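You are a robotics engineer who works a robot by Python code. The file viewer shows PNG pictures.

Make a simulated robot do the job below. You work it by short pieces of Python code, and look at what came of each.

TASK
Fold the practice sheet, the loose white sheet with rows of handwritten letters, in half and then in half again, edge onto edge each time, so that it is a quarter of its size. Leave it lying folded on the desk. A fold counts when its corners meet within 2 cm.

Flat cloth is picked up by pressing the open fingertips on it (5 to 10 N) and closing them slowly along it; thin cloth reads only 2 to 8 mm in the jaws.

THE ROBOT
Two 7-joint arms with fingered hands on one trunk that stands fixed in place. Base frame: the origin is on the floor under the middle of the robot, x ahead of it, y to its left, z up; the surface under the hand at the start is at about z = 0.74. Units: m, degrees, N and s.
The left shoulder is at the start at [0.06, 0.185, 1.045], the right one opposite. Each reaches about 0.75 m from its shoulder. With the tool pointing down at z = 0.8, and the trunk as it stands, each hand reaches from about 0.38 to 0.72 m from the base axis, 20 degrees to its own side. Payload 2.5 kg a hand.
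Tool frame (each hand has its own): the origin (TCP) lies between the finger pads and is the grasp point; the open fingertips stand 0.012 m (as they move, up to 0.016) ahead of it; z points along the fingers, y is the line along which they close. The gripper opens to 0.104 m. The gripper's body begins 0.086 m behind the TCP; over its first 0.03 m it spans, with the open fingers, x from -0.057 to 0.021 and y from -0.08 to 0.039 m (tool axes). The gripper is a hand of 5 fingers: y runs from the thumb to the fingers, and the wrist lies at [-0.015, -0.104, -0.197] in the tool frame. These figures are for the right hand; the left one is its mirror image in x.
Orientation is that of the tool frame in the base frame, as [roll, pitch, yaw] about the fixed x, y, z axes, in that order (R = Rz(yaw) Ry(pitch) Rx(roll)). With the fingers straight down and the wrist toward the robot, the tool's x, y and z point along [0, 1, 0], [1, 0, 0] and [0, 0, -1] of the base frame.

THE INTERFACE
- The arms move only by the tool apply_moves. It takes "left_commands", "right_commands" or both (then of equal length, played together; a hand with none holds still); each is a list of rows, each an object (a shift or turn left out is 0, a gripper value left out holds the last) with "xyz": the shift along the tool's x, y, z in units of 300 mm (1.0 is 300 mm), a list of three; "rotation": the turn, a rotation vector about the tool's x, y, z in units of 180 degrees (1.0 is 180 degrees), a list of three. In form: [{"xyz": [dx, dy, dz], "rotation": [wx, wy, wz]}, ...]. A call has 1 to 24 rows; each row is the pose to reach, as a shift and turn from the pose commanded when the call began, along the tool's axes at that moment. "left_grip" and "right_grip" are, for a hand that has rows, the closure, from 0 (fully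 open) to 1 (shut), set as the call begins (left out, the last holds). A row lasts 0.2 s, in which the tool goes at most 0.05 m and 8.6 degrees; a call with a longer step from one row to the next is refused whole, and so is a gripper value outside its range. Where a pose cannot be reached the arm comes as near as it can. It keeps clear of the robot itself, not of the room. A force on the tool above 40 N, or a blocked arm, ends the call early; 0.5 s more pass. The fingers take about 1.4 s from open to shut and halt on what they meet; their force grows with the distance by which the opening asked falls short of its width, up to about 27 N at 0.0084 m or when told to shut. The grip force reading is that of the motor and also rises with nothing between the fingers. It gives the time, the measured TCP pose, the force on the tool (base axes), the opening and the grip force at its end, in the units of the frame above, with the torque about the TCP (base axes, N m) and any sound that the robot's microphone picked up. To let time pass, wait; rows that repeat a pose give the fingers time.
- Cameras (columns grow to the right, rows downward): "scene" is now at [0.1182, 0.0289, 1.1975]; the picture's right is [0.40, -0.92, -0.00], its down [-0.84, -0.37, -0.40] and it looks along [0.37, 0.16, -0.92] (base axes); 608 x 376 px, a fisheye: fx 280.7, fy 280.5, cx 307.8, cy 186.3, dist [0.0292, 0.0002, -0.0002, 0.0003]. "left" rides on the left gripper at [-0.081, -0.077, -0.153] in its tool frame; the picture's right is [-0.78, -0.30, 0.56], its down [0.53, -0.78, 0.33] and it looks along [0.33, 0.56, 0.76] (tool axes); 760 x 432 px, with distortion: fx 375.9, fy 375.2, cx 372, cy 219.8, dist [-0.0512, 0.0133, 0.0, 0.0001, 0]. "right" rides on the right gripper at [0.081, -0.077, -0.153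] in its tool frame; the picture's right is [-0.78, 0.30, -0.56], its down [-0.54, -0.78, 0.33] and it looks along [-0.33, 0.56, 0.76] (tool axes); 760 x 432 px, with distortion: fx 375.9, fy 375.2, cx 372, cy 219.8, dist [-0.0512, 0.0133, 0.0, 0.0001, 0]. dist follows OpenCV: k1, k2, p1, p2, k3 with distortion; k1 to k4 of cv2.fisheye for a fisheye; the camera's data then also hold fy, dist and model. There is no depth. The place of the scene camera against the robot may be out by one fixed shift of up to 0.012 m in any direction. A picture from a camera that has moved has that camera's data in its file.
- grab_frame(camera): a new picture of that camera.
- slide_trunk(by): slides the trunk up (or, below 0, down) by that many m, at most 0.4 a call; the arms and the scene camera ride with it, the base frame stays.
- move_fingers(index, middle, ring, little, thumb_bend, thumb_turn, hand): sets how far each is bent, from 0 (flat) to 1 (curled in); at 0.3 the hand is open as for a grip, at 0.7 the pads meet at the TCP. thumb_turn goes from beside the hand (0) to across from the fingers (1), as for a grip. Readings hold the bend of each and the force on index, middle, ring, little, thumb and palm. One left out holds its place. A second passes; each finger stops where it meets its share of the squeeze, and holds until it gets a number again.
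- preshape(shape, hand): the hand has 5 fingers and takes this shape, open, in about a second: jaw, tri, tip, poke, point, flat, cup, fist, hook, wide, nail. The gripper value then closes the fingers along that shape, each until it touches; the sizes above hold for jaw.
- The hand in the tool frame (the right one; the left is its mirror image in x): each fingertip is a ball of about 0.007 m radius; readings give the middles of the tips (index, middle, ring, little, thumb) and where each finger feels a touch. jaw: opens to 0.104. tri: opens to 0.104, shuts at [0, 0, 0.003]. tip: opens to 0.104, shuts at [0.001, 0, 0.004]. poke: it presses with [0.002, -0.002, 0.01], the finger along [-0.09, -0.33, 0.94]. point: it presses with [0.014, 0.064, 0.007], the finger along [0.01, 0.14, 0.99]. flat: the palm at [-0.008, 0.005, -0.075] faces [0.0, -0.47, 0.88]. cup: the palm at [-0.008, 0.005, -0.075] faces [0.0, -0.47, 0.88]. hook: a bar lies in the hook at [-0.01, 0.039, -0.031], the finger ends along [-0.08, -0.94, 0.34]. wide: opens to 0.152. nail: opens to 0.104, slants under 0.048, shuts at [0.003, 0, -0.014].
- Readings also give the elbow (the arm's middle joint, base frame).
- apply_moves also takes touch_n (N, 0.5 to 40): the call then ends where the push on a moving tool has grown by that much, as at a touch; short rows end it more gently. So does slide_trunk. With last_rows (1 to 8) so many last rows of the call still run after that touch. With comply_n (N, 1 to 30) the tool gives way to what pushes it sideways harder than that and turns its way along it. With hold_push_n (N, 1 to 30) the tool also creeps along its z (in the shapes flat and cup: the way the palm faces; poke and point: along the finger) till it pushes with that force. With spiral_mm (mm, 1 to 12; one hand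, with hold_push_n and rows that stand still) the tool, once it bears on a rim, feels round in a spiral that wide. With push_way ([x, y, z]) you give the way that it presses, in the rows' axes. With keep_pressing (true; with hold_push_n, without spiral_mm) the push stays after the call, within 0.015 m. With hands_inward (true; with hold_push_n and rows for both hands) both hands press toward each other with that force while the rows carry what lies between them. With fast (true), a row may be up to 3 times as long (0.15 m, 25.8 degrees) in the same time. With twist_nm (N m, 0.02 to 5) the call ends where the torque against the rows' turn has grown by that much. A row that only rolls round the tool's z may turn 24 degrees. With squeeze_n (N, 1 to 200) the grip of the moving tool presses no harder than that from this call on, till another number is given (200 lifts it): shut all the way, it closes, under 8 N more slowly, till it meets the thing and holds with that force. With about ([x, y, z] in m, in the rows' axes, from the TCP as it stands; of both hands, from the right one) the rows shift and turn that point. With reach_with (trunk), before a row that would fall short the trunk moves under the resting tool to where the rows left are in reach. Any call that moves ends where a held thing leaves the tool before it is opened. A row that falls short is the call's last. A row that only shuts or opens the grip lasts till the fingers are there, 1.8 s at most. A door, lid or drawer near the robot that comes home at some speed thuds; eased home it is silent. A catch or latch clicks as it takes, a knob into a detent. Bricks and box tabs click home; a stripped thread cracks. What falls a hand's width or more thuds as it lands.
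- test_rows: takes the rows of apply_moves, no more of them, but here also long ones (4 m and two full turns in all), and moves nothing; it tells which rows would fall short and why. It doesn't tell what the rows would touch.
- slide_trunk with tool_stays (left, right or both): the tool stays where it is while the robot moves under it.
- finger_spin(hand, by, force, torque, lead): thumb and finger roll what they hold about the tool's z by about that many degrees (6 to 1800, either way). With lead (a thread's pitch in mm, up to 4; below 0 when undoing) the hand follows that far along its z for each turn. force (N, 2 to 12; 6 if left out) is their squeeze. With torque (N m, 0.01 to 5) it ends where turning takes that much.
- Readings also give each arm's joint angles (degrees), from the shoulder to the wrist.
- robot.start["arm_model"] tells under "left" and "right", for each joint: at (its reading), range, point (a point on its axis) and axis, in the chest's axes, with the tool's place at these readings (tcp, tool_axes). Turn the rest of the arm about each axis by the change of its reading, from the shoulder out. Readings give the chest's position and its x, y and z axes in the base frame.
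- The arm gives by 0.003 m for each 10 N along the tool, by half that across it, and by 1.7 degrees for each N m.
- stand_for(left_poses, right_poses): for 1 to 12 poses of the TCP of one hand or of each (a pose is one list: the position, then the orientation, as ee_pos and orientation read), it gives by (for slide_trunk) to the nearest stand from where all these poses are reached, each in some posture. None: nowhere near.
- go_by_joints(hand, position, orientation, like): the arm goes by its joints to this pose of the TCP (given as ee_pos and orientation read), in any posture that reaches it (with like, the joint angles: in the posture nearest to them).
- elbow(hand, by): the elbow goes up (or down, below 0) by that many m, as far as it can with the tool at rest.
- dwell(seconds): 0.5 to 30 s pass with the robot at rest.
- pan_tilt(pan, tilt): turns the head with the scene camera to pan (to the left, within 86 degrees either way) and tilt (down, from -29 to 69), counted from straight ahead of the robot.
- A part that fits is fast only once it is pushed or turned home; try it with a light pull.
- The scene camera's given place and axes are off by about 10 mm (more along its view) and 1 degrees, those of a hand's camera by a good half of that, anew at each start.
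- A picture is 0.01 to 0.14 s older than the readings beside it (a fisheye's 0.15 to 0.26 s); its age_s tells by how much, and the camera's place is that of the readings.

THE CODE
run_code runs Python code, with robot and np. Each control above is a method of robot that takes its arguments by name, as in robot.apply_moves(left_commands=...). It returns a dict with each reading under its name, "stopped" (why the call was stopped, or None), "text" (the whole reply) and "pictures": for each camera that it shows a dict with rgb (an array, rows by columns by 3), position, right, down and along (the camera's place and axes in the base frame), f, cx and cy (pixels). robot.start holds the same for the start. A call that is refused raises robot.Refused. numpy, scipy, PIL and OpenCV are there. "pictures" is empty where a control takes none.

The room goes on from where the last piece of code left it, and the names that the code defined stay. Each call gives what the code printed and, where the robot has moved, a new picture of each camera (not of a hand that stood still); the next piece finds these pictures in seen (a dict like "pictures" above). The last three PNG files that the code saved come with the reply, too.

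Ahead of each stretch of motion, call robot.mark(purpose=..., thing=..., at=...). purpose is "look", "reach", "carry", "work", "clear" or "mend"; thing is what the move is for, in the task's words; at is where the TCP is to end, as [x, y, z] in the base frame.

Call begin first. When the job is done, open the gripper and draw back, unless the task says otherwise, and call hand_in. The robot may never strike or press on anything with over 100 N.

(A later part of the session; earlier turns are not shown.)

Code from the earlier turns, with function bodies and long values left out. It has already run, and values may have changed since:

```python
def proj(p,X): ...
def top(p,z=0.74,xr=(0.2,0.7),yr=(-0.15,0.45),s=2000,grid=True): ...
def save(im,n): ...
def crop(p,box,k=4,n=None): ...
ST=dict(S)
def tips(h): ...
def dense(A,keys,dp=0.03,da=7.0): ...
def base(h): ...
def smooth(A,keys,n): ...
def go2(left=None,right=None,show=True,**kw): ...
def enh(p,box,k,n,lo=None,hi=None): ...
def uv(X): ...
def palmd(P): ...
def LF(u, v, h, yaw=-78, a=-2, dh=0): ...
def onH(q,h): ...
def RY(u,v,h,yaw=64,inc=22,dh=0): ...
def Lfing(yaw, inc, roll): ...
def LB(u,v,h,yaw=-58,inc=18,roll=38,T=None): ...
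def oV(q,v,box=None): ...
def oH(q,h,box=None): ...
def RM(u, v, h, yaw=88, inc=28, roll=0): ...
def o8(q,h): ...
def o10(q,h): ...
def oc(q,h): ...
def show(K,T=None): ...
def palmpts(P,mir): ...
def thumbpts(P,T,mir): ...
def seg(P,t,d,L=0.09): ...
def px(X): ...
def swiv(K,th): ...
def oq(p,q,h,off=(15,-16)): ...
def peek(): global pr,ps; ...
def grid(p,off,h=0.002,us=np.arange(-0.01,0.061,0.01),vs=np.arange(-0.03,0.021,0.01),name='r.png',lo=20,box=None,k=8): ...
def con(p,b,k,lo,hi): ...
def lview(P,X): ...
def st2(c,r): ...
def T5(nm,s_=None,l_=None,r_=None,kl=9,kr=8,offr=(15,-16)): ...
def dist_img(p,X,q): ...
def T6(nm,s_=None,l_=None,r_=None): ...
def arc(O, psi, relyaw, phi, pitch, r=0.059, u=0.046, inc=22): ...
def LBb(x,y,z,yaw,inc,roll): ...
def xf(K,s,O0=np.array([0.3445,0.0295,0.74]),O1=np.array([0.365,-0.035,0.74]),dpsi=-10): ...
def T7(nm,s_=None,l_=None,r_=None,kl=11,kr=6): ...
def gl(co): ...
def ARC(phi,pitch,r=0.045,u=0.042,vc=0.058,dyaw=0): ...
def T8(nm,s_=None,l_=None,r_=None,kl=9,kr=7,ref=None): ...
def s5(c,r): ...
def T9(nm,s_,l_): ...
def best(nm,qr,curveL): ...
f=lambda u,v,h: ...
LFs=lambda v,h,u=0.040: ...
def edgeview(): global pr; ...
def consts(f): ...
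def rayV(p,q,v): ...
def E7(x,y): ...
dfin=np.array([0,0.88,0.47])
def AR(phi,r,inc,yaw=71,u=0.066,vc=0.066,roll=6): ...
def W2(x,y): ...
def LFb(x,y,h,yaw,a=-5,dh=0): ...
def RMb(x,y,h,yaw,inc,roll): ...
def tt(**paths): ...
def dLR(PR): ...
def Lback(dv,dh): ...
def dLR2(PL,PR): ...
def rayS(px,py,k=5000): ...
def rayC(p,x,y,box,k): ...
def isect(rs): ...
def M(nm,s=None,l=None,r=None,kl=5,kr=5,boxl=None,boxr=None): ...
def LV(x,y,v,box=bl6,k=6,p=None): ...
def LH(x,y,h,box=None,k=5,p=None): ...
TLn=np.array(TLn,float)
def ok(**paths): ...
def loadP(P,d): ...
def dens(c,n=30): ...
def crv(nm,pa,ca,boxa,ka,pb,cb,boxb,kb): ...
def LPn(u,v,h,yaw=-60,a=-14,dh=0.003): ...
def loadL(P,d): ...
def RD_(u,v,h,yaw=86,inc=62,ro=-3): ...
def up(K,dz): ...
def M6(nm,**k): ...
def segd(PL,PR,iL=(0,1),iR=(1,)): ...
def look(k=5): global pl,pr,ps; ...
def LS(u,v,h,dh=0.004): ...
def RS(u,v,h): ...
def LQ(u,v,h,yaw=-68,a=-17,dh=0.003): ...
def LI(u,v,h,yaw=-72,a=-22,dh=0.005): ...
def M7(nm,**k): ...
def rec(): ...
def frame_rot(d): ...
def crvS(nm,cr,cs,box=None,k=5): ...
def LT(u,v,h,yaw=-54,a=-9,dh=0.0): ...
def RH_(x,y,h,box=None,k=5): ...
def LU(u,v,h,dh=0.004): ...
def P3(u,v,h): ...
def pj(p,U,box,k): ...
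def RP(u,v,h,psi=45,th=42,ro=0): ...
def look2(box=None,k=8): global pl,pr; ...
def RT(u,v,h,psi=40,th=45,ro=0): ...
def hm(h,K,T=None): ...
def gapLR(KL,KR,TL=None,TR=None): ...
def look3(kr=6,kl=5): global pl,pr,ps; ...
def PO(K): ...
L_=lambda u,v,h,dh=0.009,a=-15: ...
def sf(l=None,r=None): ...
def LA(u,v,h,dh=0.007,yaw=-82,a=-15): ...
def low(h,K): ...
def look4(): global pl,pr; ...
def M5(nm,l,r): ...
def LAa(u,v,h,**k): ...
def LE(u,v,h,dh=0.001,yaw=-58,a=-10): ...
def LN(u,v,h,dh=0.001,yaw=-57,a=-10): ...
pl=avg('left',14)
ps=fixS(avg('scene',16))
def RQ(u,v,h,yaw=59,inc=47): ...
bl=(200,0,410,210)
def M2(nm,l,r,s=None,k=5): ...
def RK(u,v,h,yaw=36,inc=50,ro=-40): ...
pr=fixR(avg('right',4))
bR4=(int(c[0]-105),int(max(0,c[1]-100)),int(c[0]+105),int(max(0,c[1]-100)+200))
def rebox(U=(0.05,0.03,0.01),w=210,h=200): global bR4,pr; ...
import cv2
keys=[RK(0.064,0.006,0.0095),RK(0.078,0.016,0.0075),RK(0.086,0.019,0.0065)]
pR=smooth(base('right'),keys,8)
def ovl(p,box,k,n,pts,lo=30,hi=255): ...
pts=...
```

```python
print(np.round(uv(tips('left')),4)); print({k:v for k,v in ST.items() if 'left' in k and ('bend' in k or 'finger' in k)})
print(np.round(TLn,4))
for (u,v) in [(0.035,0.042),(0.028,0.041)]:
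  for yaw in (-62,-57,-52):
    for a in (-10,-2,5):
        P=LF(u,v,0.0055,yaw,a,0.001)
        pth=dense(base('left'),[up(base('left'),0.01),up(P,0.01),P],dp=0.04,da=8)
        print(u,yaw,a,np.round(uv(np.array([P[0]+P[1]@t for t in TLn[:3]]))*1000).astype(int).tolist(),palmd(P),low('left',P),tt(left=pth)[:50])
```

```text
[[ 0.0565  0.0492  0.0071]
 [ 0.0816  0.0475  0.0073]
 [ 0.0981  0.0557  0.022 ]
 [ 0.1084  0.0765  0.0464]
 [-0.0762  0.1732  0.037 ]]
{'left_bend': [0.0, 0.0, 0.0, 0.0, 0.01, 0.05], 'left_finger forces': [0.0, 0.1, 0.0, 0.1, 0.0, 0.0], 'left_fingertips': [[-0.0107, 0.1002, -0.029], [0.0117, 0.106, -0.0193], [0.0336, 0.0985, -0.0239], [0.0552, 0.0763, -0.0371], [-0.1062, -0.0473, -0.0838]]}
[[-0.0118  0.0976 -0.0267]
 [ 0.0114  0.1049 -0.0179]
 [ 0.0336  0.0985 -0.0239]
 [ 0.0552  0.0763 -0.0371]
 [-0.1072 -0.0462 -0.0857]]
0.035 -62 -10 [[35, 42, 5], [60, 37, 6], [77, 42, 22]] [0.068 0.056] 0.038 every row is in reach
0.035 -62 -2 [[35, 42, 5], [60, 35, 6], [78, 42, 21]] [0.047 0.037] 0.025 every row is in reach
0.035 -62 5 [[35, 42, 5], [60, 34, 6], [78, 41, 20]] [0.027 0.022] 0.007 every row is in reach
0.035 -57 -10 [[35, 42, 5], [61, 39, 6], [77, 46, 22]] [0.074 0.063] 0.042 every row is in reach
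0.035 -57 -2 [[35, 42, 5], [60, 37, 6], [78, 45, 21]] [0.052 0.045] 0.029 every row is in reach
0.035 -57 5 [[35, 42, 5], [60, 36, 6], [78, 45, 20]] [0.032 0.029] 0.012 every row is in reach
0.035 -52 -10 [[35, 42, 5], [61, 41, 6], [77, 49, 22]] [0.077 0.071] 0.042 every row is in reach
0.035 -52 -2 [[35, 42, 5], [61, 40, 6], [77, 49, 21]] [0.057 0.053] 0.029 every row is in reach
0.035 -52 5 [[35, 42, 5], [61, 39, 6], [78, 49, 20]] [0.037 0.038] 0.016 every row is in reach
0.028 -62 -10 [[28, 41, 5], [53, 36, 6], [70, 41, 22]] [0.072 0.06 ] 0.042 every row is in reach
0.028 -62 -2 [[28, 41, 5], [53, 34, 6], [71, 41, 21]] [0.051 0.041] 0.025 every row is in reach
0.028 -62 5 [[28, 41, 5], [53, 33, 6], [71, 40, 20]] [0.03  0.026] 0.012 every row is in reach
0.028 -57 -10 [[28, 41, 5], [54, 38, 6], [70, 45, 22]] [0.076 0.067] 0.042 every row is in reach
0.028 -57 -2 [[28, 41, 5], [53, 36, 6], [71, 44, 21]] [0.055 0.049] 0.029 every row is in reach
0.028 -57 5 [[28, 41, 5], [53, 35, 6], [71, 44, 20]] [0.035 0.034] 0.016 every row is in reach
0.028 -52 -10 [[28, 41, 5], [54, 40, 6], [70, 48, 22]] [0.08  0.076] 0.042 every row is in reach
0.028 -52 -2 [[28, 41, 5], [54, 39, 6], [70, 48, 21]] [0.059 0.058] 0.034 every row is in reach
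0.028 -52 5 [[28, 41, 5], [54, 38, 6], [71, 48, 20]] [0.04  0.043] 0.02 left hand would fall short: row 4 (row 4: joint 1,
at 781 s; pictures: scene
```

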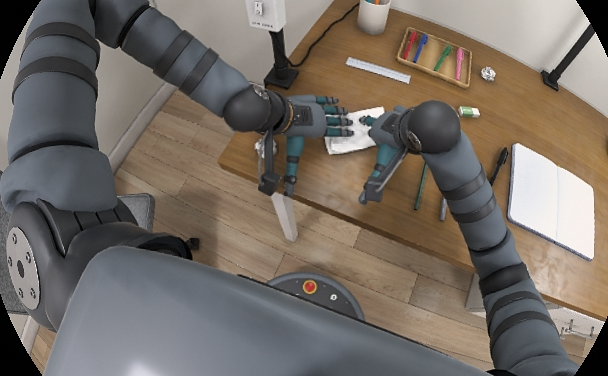

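```python
for (u,v) in [(0.033,0.041),(0.028,0.040)]:
  for yaw in (-50,-46,-42,-38):
    for a in (-14,-10,-5):
        P=LF(u,v,0.0055,yaw,a,0.001)
        pth=dense(base('left'),[up(base('left'),0.01),up(P,0.01),P,up(P,0.02)],dp=0.04,da=8)
        fd=P[1]@dfin
        print(u,yaw,a,np.round(uv(np.array([P[0]+P[1]@t for t in TLn[:3]]))*1000).astype(int).tolist(),palmd(P),low('left',P),round(np.degrees(np.arcsin(-fd[2]))),tt(left=pth)[:90])
```

```text
0.033 -50 -14 [[33, 41, 5], [59, 42, 6], [74, 50, 23]] [0.09  0.085] 0.045 37 left hand would fall short: row 4 (row 4: joint 1, 2 at its end (1 is at the shoulder); sh
0.033 -50 -10 [[33, 41, 5], [59, 41, 6], [74, 50, 22]] [0.08  0.076] 0.042 34 every row is in reach
0.033 -50 -5 [[33, 41, 5], [59, 40, 6], [75, 50, 22]] [0.068 0.065] 0.038 30 every row is in reach
0.033 -46 -14 [[33, 41, 5], [59, 43, 6], [73, 53, 23]] [0.092 0.092] 0.045 37 left hand would fall short: row 3, 4 (row 3: joint 1, 2 at its end (1 is at the shoulder);
0.033 -46 -10 [[33, 41, 5], [59, 43, 6], [74, 53, 22]] [0.083 0.083] 0.042 34 left hand would fall short: row 3, 4 (row 3: joint 1, 2 at its end (1 is at the shoulder);
0.033 -46 -5 [[33, 41, 5], [59, 42, 6], [74, 53, 22]] [0.07  0.072] 0.038 30 left hand would fall short: row 4 (row 4: joint 1, 2 at its end (1 is at the shoulder); sh
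0.033 -42 -14 [[33, 41, 5], [58, 45, 6], [72, 56, 23]] [0.093 0.099] 0.045 37 left hand would fall short: row 4, 5, 6 (row 4: joint 1, 2 at its end (1 is at the shoulde
0.033 -42 -10 [[33, 41, 5], [59, 45, 6], [73, 55, 22]] [0.084 0.091] 0.042 34 left hand would fall short: row 3, 4, 5 (row 3: joint 1, 2 at its end (1 is at the shoulde
0.033 -42 -5 [[33, 41, 5], [59, 44, 6], [73, 55, 22]] [0.072 0.08 ] 0.038 30 left hand would fall short: row 3, 4 (row 3: joint 1, 2 at its end (1 is at the shoulder);
0.033 -38 -14 [[33, 41, 5], [58, 47, 6], [71, 58, 23]] [0.094 0.106] 0.045 37 left hand would fall short: row 3, 4, 5, 6 (row 3: joint 1, 2 at its end (1 is at the shou
0.033 -38 -10 [[33, 41, 5], [58, 46, 6], [72, 58, 22]] [0.086 0.098] 0.042 34 left hand would fall short: row 4, 5, 6 (row 4: joint 1, 2 at its end (1 is at the shoulde
0.033 -38 -5 [[33, 41, 5], [58, 45, 6], [72, 58, 22]] [0.074 0.088] 0.038 30 left hand would fall short: row 4, 5, 6 (row 4: joint 1, 2 at its end (1 is at the shoulde
0.028 -50 -14 [[28, 40, 5], [54, 41, 6], [69, 49, 23]] [0.091 0.089] 0.045 37 left hand would fall short: row 4 (row 4: joint 1, 2 at its end (1 is at the shoulder); sh
0.028 -50 -10 [[28, 40, 5], [54, 40, 6], [69, 49, 22]] [0.082 0.08 ] 0.042 34 left hand would fall short: row 4 (row 4: joint 1, 2 at its end (1 is at the shoulder); sh
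0.028 -50 -5 [[28, 40, 5], [54, 39, 6], [70, 49, 22]] [0.069 0.069] 0.038 30 every row is in reach
0.028 -46 -14 [[28, 40, 5], [54, 42, 6], [68, 52, 23]] [0.093 0.096] 0.045 37 left hand would fall short: row 3, 4, 5 (row 3: joint 1, 2 at its end (1 is at the shoulde
0.028 -46 -10 [[28, 40, 5], [54, 42, 6], [69, 52, 22]] [0.084 0.087] 0.042 34 left hand would fall short: row 3, 4 (row 3: joint 1, 2 at its end (1 is at the shoulder);
0.028 -46 -5 [[28, 40, 5], [54, 41, 6], [69, 52, 22]] [0.072 0.076] 0.038 30 left hand would fall short: row 4 (row 4: joint 1, 2 at its end (1 is at the shoulder); sh
0.028 -42 -14 [[28, 40, 5], [53, 44, 6], [67, 55, 23]] [0.094 0.103] 0.045 37 left hand would fall short: row 4, 5, 6 (row 4: joint 1, 2 at its end (1 is at the shoulde
0.028 -42 -10 [[28, 40, 5], [54, 44, 6], [68, 54, 22]] [0.085 0.094] 0.042 34 left hand would fall short: row 3, 4, 5 (row 3: joint 1, 2 at its end (1 is at the shoulde
0.028 -42 -5 [[28, 40, 5], [54, 43, 6], [68, 54, 22]] [0.073 0.084] 0.038 30 left hand would fall short: row 3, 4, 5 (row 3: joint 1, 2 at its end (1 is at the shoulde
0.028 -38 -14 [[28, 40, 5], [53, 46, 6], [66, 57, 23]] [0.095 0.11 ] 0.045 37 left hand would fall short: row 3, 4, 5, 6 (row 3: joint 1, 2 at its end (1 is at the shou
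0.028 -38 -10 [[28, 40, 5], [53, 45, 6], [67, 57, 22]] [0.087 0.101] 0.042 34 left hand would fall short: row 3, 4, 5, 6 (row 3: joint 1, 2 at its end (1 is at the shou
0.028 -38 -5 [[28, 40, 5], [53, 44, 6], [67, 57, 22]] [0.075 0.091] 0.038 30 left hand would fall short: row 4, 5, 6 (row 4: joint 1, 2 at its end (1 is at the shoulde
at 781 s; pictures: scene
```

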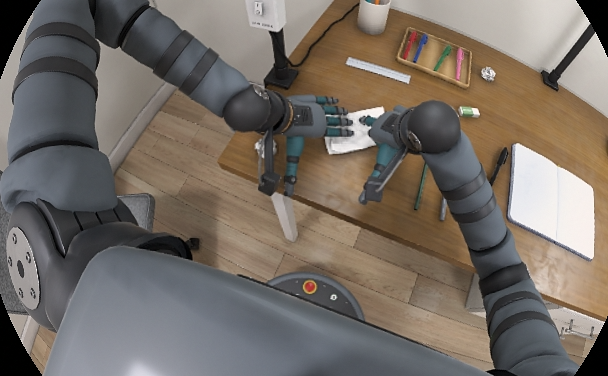

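```python
B=base('left'); Bu=loadL(B,-0.005)
P=LF(0.030,0.0455,0.0055,-51,-8,0.001)
keysL=[up(Bu,0.008),up(P,0.012)]
pL=[loadL(B,-0.003),up(Bu,0.004),up(Bu,0.008)]+smooth(up(Bu,0.008),[up(P,0.012)],6)
Rb=RK(0.086,0.019,0.0055)
pR=[Rb]*len(pL)
ok(left=pL,right=pR)
print(min(gapLR(a,Rb)[0] for a in pL),[palmd(a).min() for a in pL[::2]])
robot.mark(purpose='mend',thing='practice sheet',at=list(map(float,P[0])))
r=go2(left=pL,right=pR)
rebox((0.05,0.04,0.01),230,220)
look3(kr=5)
```

```text
0.0104 [np.float64(0.049), np.float64(0.056), np.float64(0.061), np.float64(0.068), np.float64(0.075)]
stopped: None t 783.6 chest [0.0024, 0.0001, 1.0563]
left [0.3707, 0.1533, 0.7504] [-171.9, -25.2, 38.5] F [-0.1, -0.5, 0.9] w 0.1683 g 0.0 ff [0.0, 0.0, 0.1, 0.0, 0.1, 0.0] q [-67.5, 139.9, 31.5, 137.3, 19.4, -54.7, 69.7]
right [0.4277, -0.0256, 0.7567] [-161.5, 24.2, 158.7] F [0.2, -0.9, 1.5] w 0.0987 g 0.0 ff [0.1, 0.0, 0.0, 0.0, 0.0, 0.1] q [37.7, 14.3, -51.3, 110.4, -158.7, 96.8, 165.6]
(300, 7, 530, 227)
R [[0.0861, 0.0208, 0.0074]] L [[0.0302, 0.0433, 0.0176], [0.0552, 0.0442, 0.018]]
at 784 s; pictures: scene, left, r.png, s.png, l.png
```

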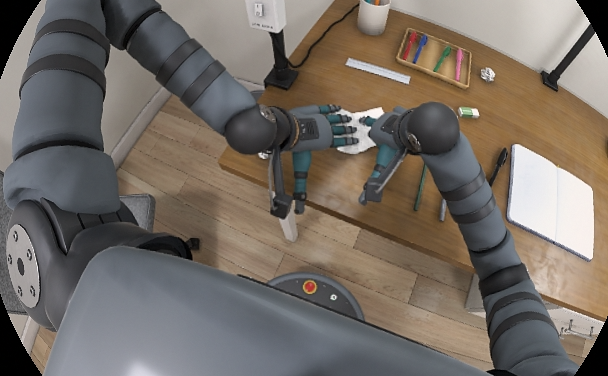

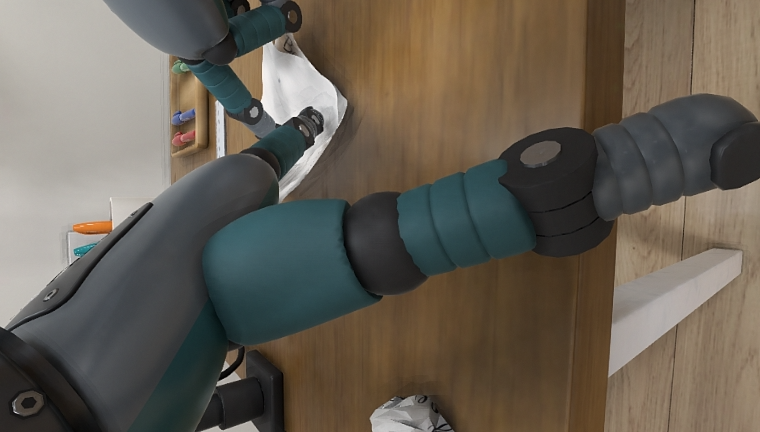

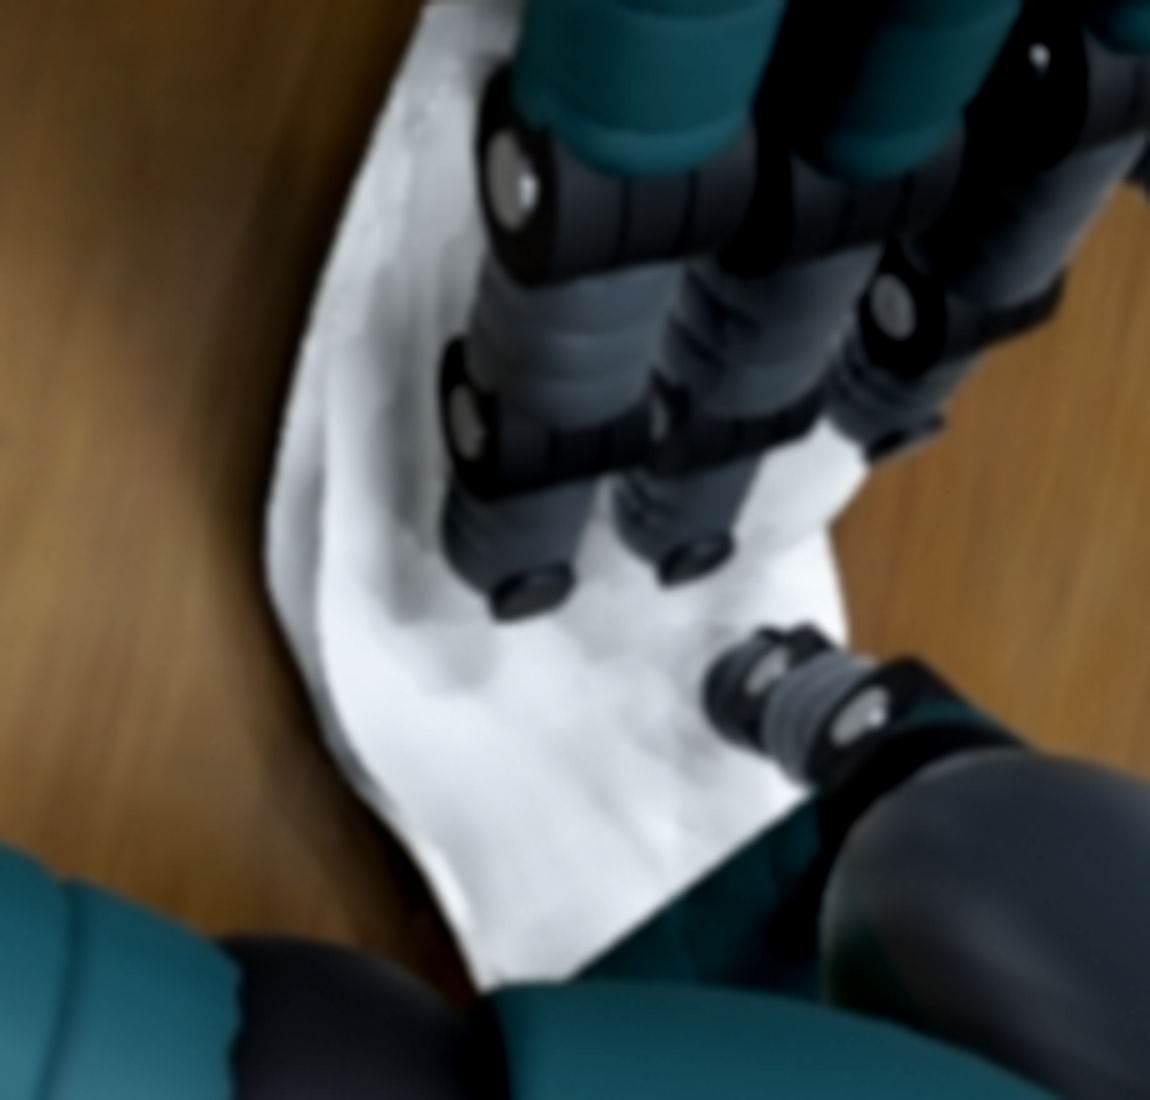

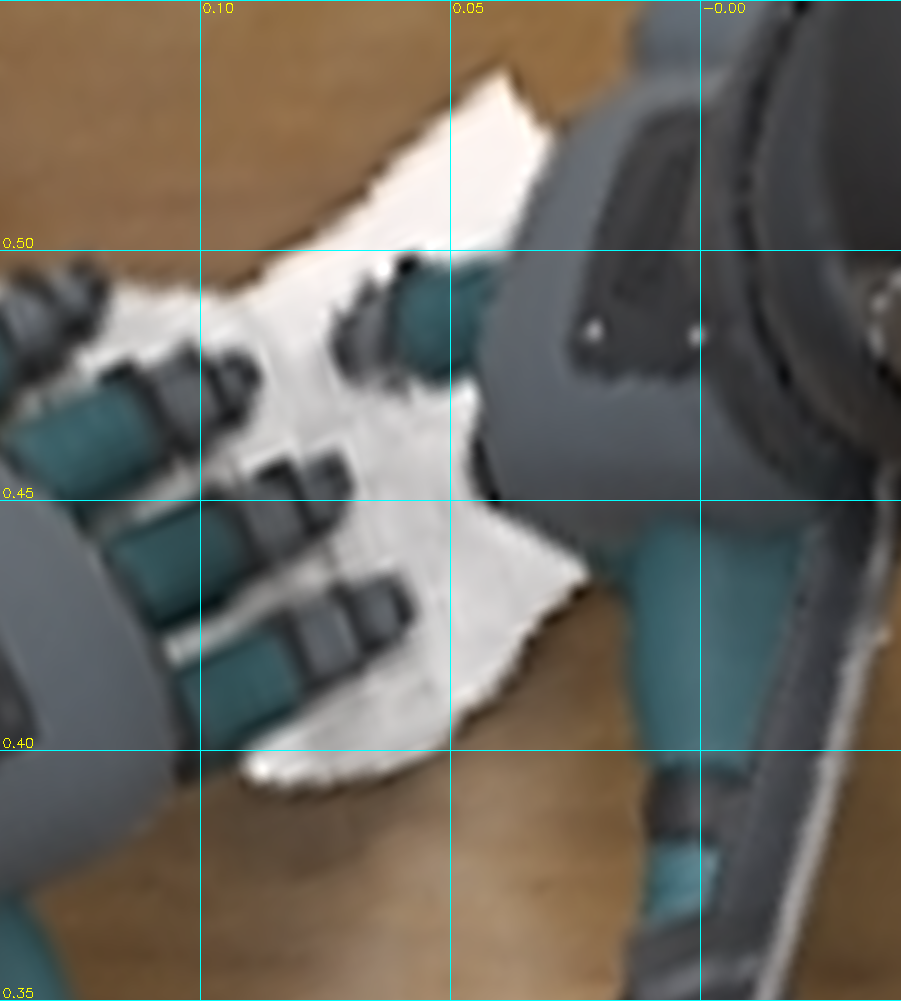

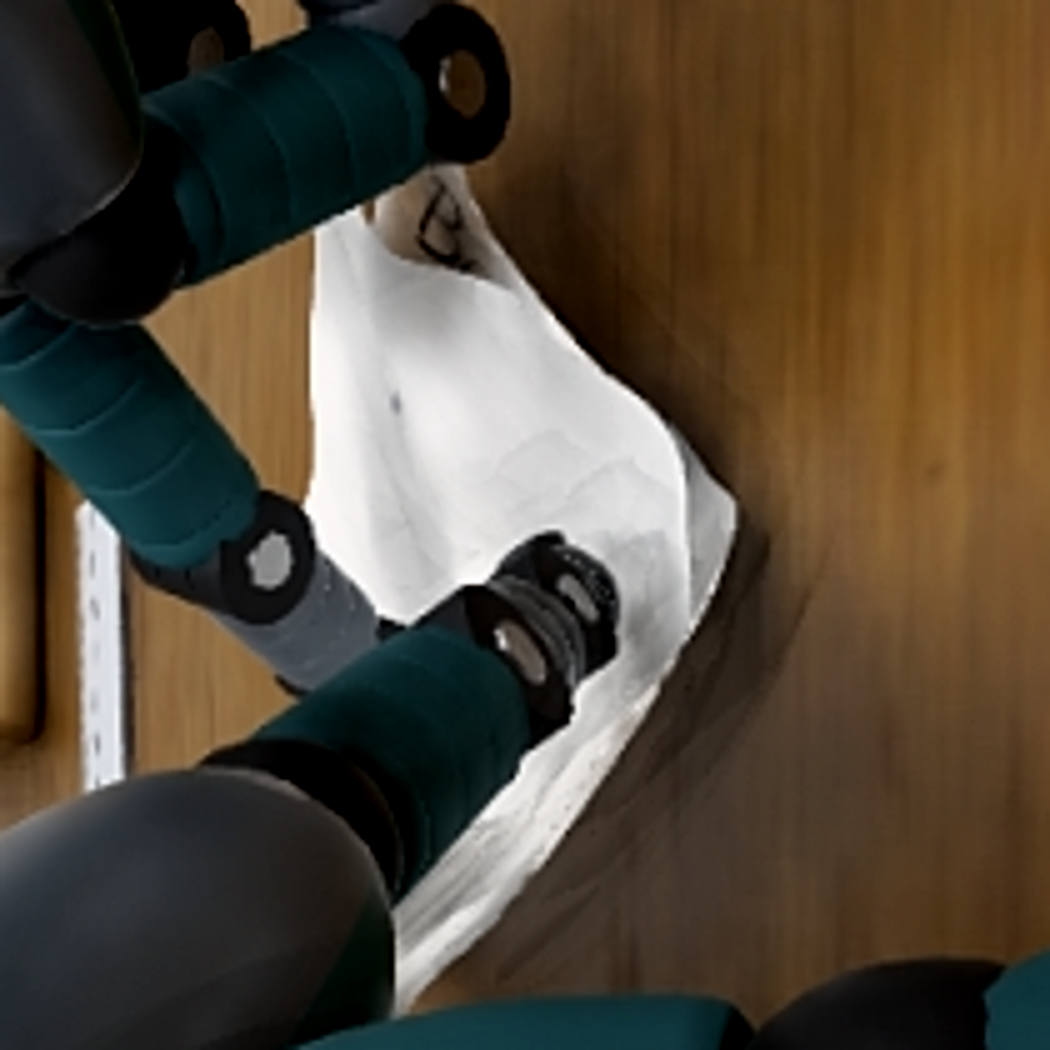

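```python
M('far kink',s=(240,292),r=(828,525),boxr=bR4)
M('A',l=(738,510),r=(268,570),boxr=bR4); M('A3',l=(738,510),r=(268,570),s=(440,750),boxr=bR4)
M('B',l=(668,425),r=(328,745),boxr=bR4)
M('LR',s=(245,762),r=(432,3),boxr=bR4)
crvS('lower near S',[(430,5),(385,110),(340,230),(300,350),(275,470),(268,570),(295,660),(328,745),(390,820),(440,900),(480,985)],[(245,765),(270,782),(330,786),(390,772),(440,750),(490,700),(520,640),(590,580),(650,530)],bR4,5)
crv('lower near L',pr,[(340,230),(300,350),(275,470),(268,570),(295,660),(328,745),(390,820),(440,900),(480,985)],bR4,5,pl,[(410,1000),(490,930),(560,840),(660,695),(725,570),(738,510),(668,425),(610,375),(560,325),(500,245),(465,170)],bl,5)
crv('upper near L',pr,[(328,400),(322,520),(318,620),(335,700),(390,795)],bR4,5,pl,[(660,690),(690,620),(688,520),(678,450),(640,395),(605,372),(540,310)],bl,5)
crvS('far',[(868,470),(845,505),(828,525),(838,580),(848,640)],[(110,285),(180,287),(240,292),(290,250),(350,205),(420,135),(503,70)],bR4,5)
```

```text
far kink [0.1012, 0.0381, 0.0109] [0.0001, 0.0001]
A [0.007, 0.0422, 0.0076] [0.0002, 0.0002]
A3 [0.0052, 0.0433, 0.0086] [0.0013, 0.0007, 0.0011]
B [0.0128, 0.0252, 0.0082] [0.0008, 0.0008]
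LR [0.0045, 0.0837, 0.0341] [0.0001, 0.0001]
lower near S [[-0.0113, 0.0793, 0.0473, 0.0], [-0.0116, 0.0737, 0.0429, 0.0], [-0.0082, 0.0673, 0.0345, 0.0], [-0.0045, 0.0598, 0.0255, 0.0], [-0.0008, 0.0509, 0.0177, 0.0001], [0.0033, 0.0424, 0.0113, 0.0001], [0.0065, 0.0341, 0.0101, 0.0001], [0.0136, 0.0248, 0.0064, 0.0001], [0.0144, 0.0176, 0.0129, 0.0], [0.0119, 0.011, 0.0209, 0.0001], [0.0111, 0.0033, 0.0257, 0.0]]
lower near L [[0.0013, 0.0687, 0.0257, 0.0], [-0.0227, 0.0583, 0.0434, 0.0], [-0.0094, 0.0509, 0.0264, 0.0], [0.0068, 0.0423, 0.0078, 0.0002], [0.0157, 0.0328, 0.0009, 0.0], [0.0205, 0.0235, -0.0006, 0.0], [0.017, 0.017, 0.0106, 0.0], [0.0188, 0.0088, 0.0147, 0.0], [0.0192, 0.0004, 0.0187, 0.0]]
upper near L [[0.005, 0.0562, 0.019, 0.0], [0.0063, 0.0463, 0.0157, 0.0], [0.0046, 0.0378, 0.0156, 0.0], [0.0127, 0.0294, 0.0088, 0.0], [0.0434, 0.0133, -0.014, 0.0]]
far [[0.098, 0.0443, 0.0184, 0.0], [0.0991, 0.0404, 0.0146, 0.0], [0.1012, 0.038, 0.011, 0.0], [0.1023, 0.0311, 0.0117, 0.0], [0.1033, 0.0234, 0.0123, 0.0]]
at 784 s; pictures: none, as the robot has not moved
```

```python
P=LF(0.029,0.0420,0.0055,-51,-8,0.001)
PL=loadL(P,0.002)
pL=smooth(base('left'),[up(P,0.006),P],6)+[PL,PL]
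ok(left=pL)
print(min(gapLR(a,base('right'))[0] for a in pL))
robot.mark(purpose='mend',thing='practice sheet',at=list(map(float,PL[0])))
r=go2(left=pL)
look3(kr=5)
```

```text
0.0151
stopped: None t 785.3 chest [0.0021, 0.0002, 1.0563]
left [0.3706, 0.1504, 0.7381] [-172.6, -25.4, 38.8] F [0.6, 0.6, 2.8] w 0.1687 g 0.0 ff [0.1, 0.1, 0.0, 0.0, 0.0, 0.0] q [-67.6, 145.4, 27.0, 135.8, 13.8, -54.0, 78.6]
R [[0.0861, 0.0207, 0.0074]] L [[0.0289, 0.04, 0.0077], [0.0538, 0.0404, 0.0074]]
at 785 s; pictures: scene, left, r.png, s.png, l.png
```

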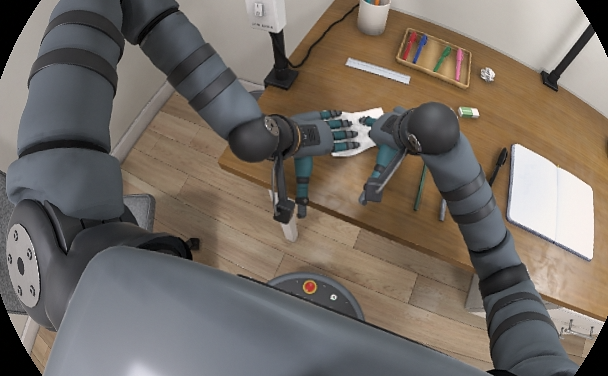

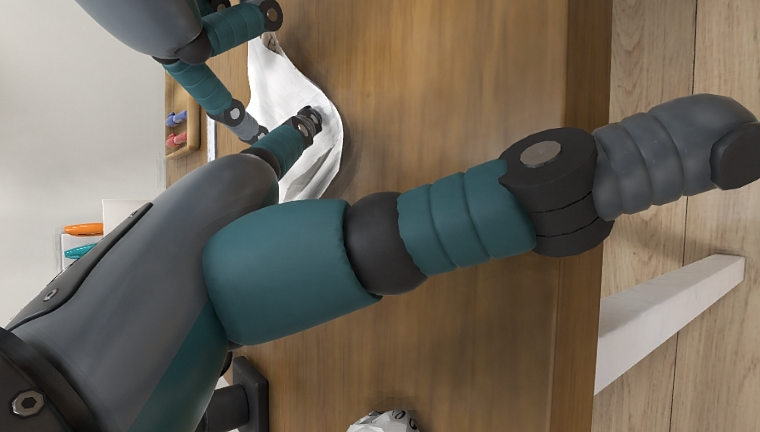

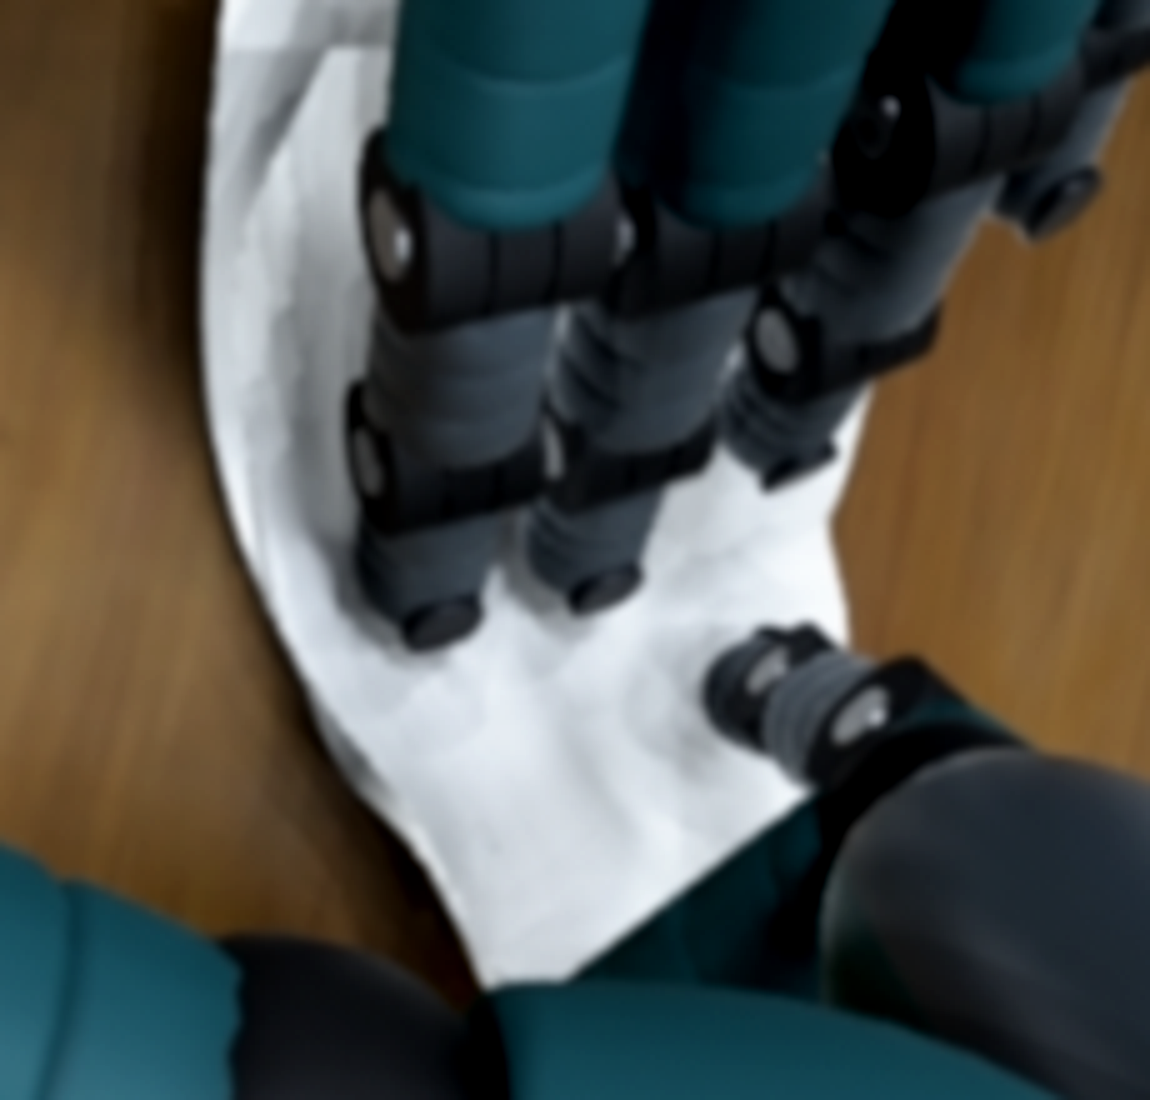

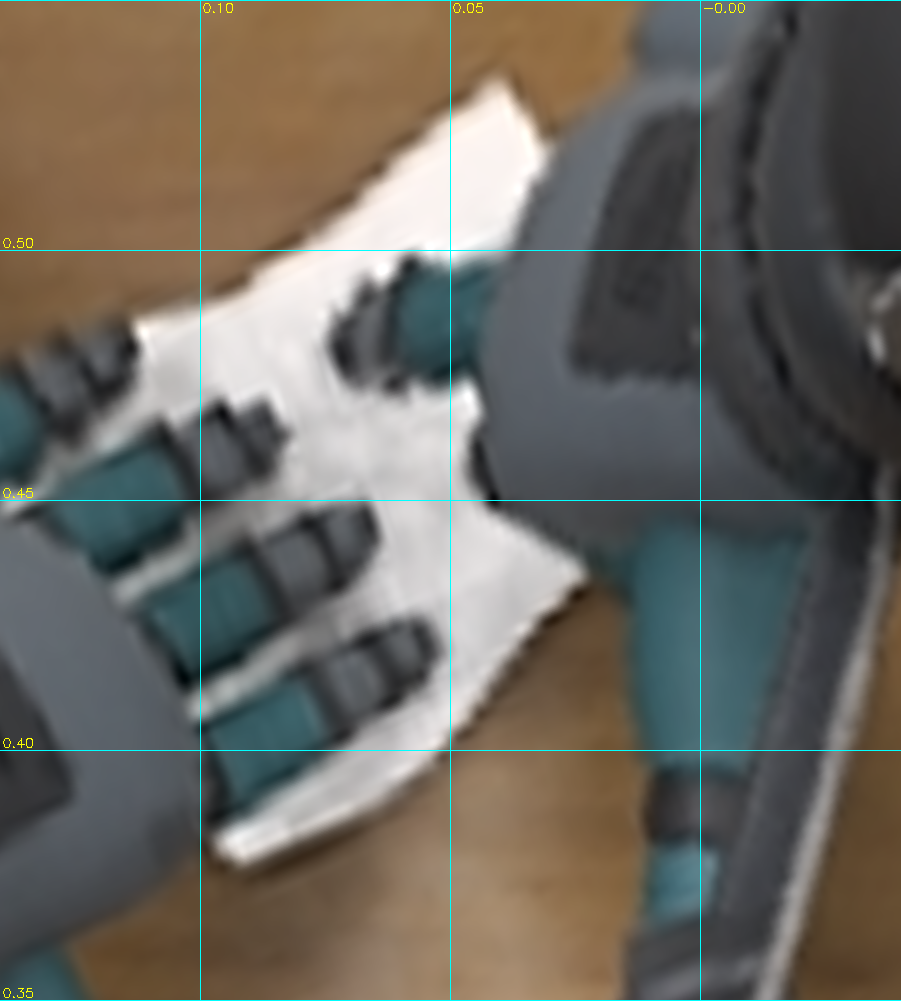

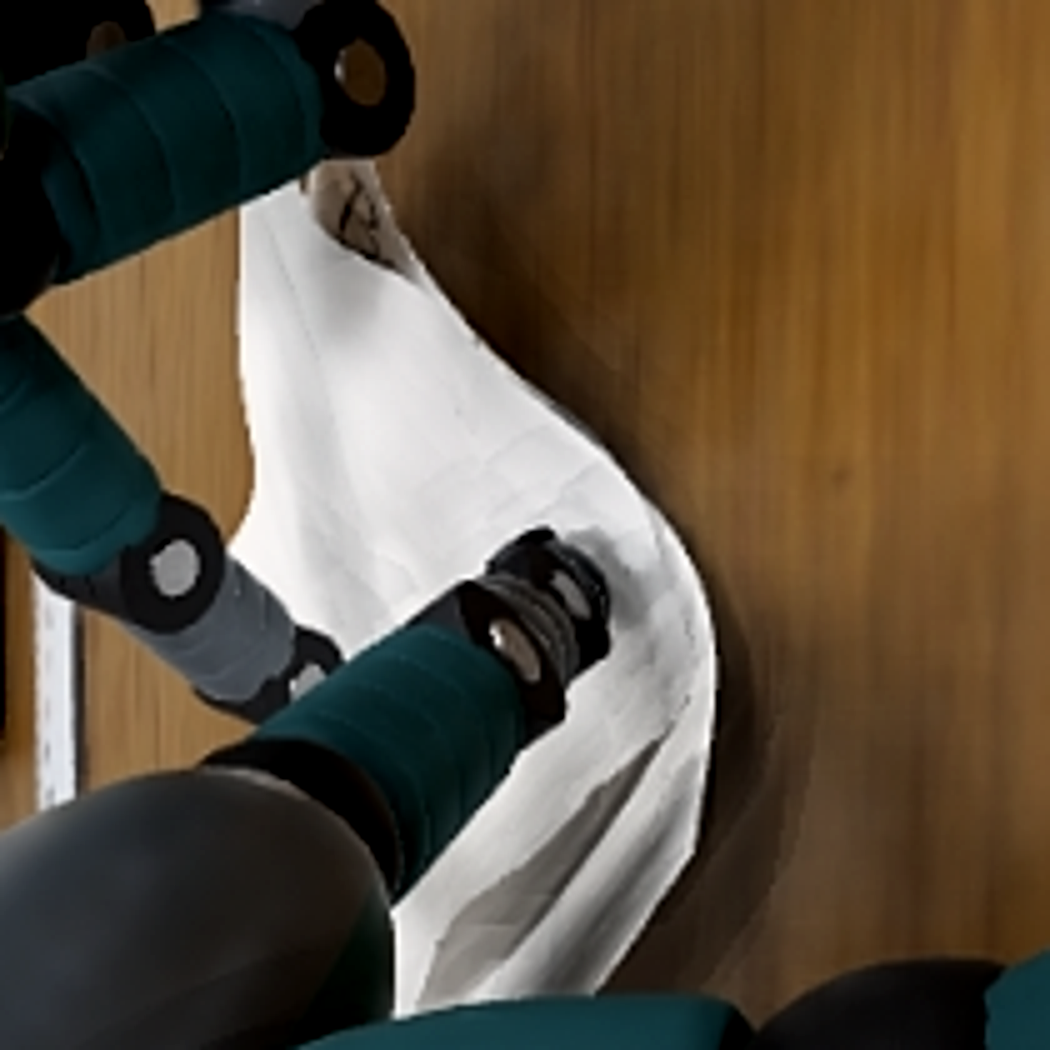

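```python
keys=[RK(0.083,0.019,0.022),RK(0.076,0.012,0.050),RD_(0.066,-0.005,0.080,45,49,-30),RD_(0.052,-0.045,0.082,54,48,-12),RQ(0.045,-0.065,0.060)]
pR=smooth(base('right'),keys,16)
ok(right=pR)
print(min(gapLR(base('left'),b)[0] for b in pR), min(low('right',k) for k in pR))
robot.mark(purpose='reach',thing='practice sheet',at=list(map(float,pR[-1][0])))
r=go2(right=pR)
rebox((0.05,0.01,0.03),230,220)
look3(kr=5)
```

```text
0.0165 0.028
stopped: None t 789.0 chest [0.0023, -0.0004, 1.0563]
right [0.4184, -0.1141, 0.7961] [-172.0, -0.2, 148.9] F [-0.7, -0.3, -0.1] w 0.0987 g 0.0 ff [0.1, 0.1, 0.0, 0.1, 0.0, 0.0] q [32.7, 24.1, -19.3, 110.0, -126.8, 102.6, 160.0]
(258, 0, 488, 220)
R [[0.0437, -0.0657, 0.0606]] L [[0.029, 0.0401, 0.0076], [0.0538, 0.0405, 0.0073]]
at 789 s; pictures: scene, right, r.png, s.png, l.png
```

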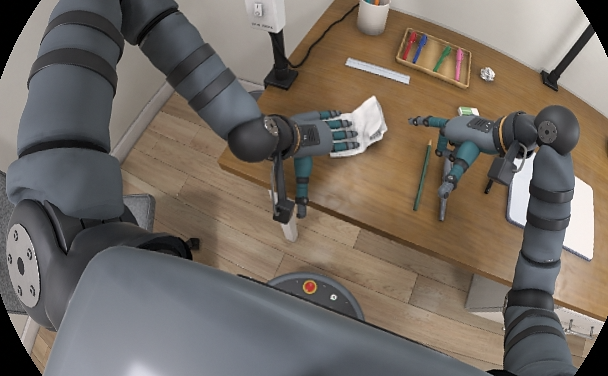

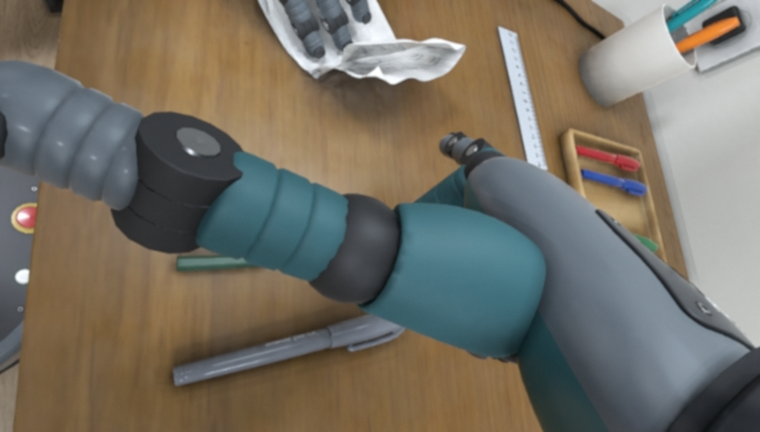

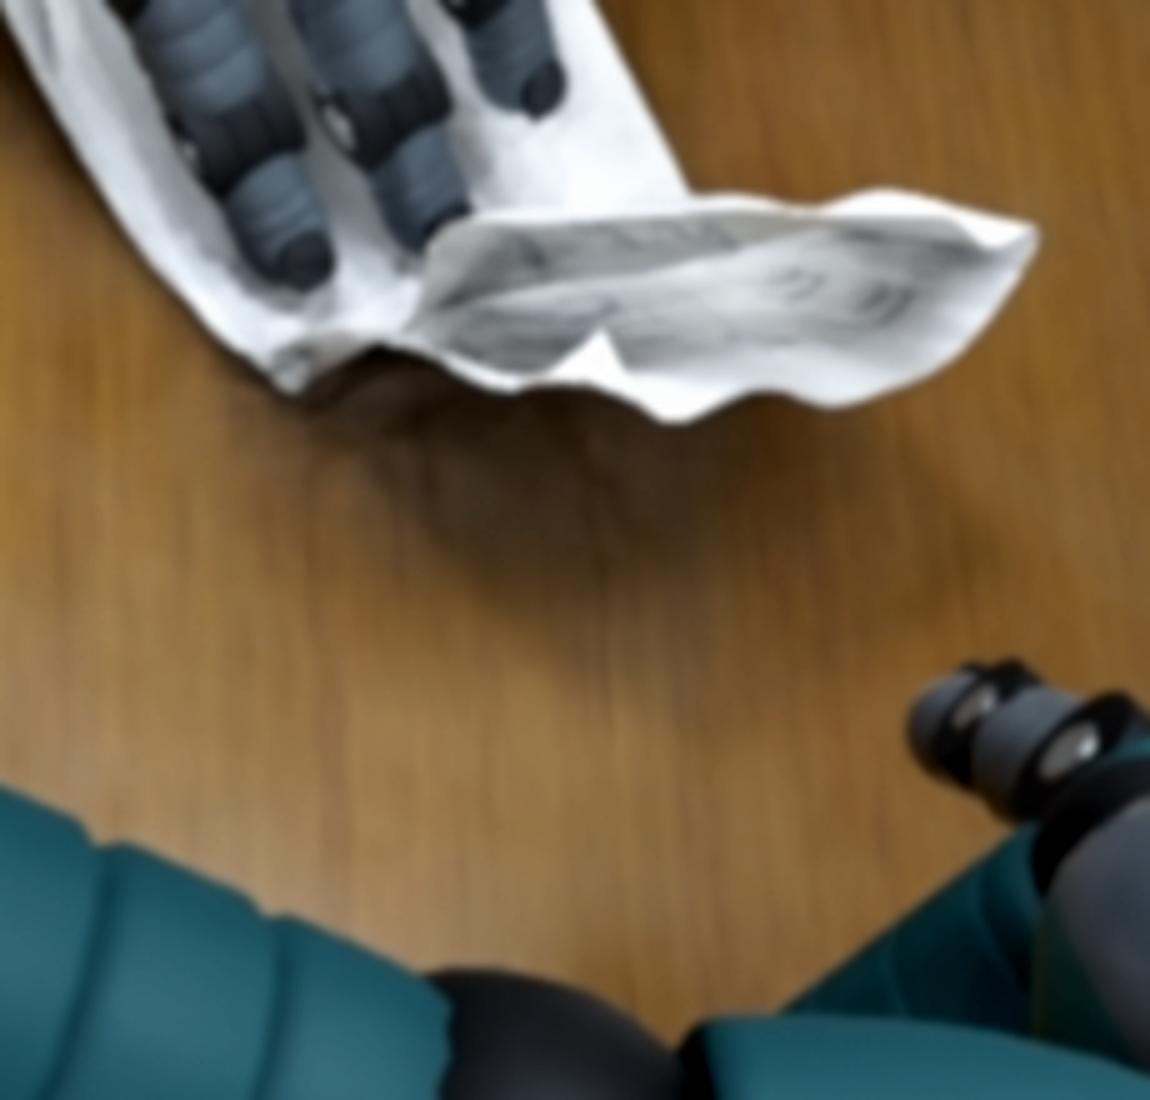

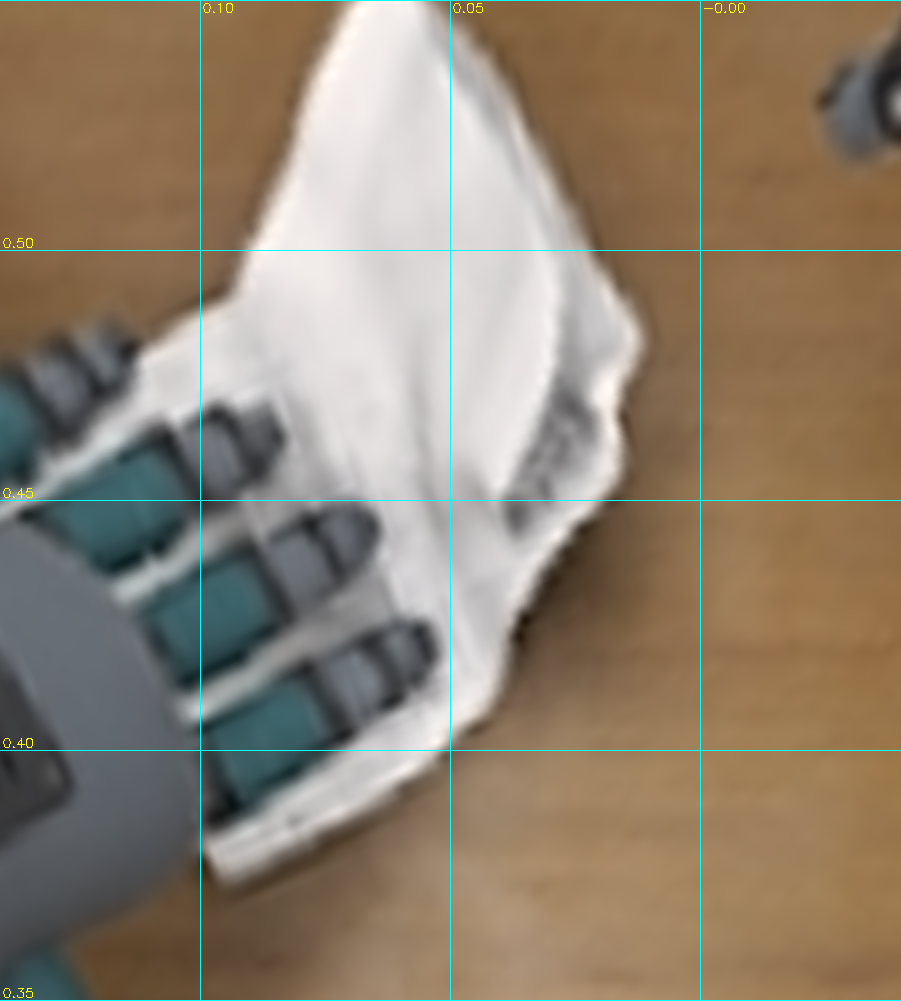

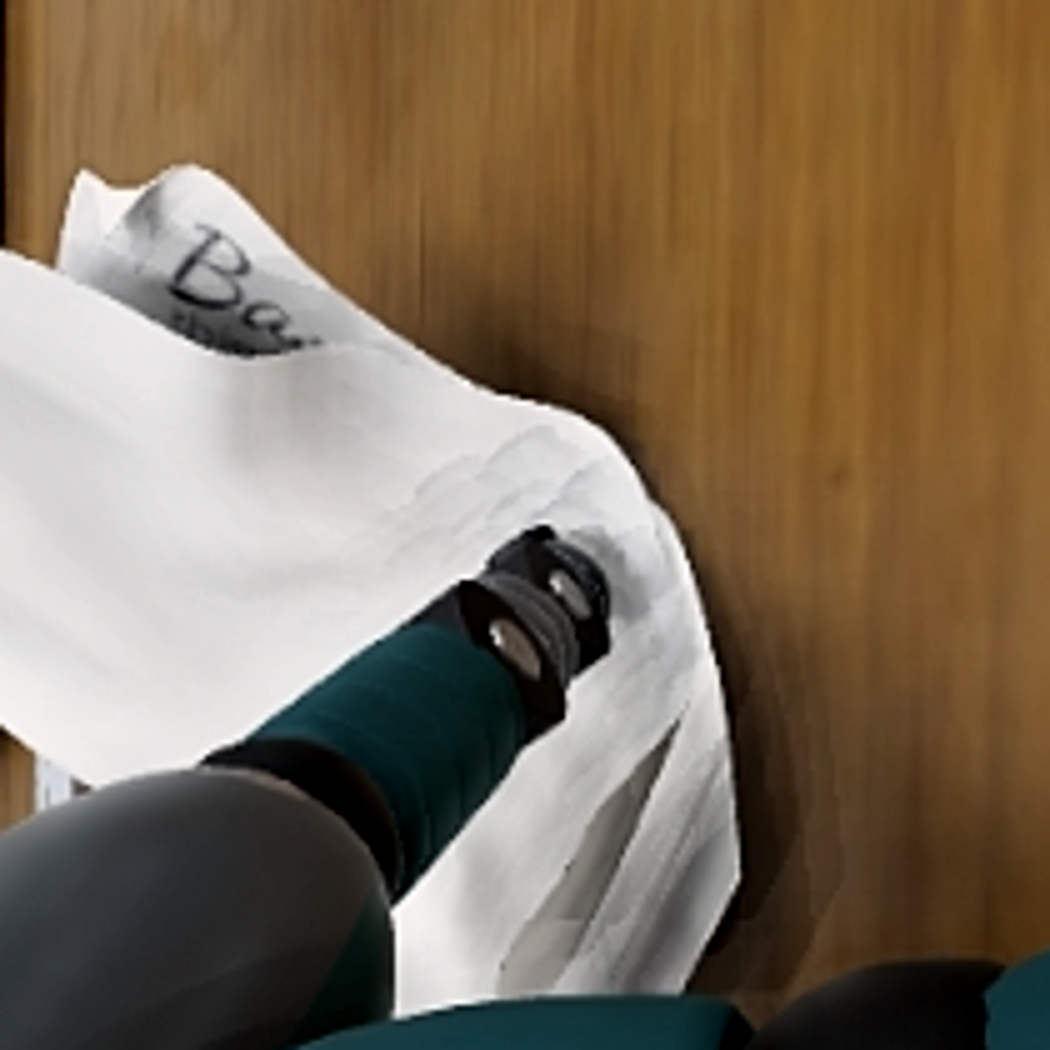

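```python
XR=(0.37,0.58);YR=(-0.02,0.14)
save(top(ps,0.745,XR,YR,5000),'s.png')
bl2=(150,10,380,200)
enh(pl,bl2,5,'l.png',90,255)
bR5=(300,10,480,100)
enh(pr,bR5,7,'r.png',60,255)
```

```text
at 789 s; pictures: s.png, l.png, r.png
```

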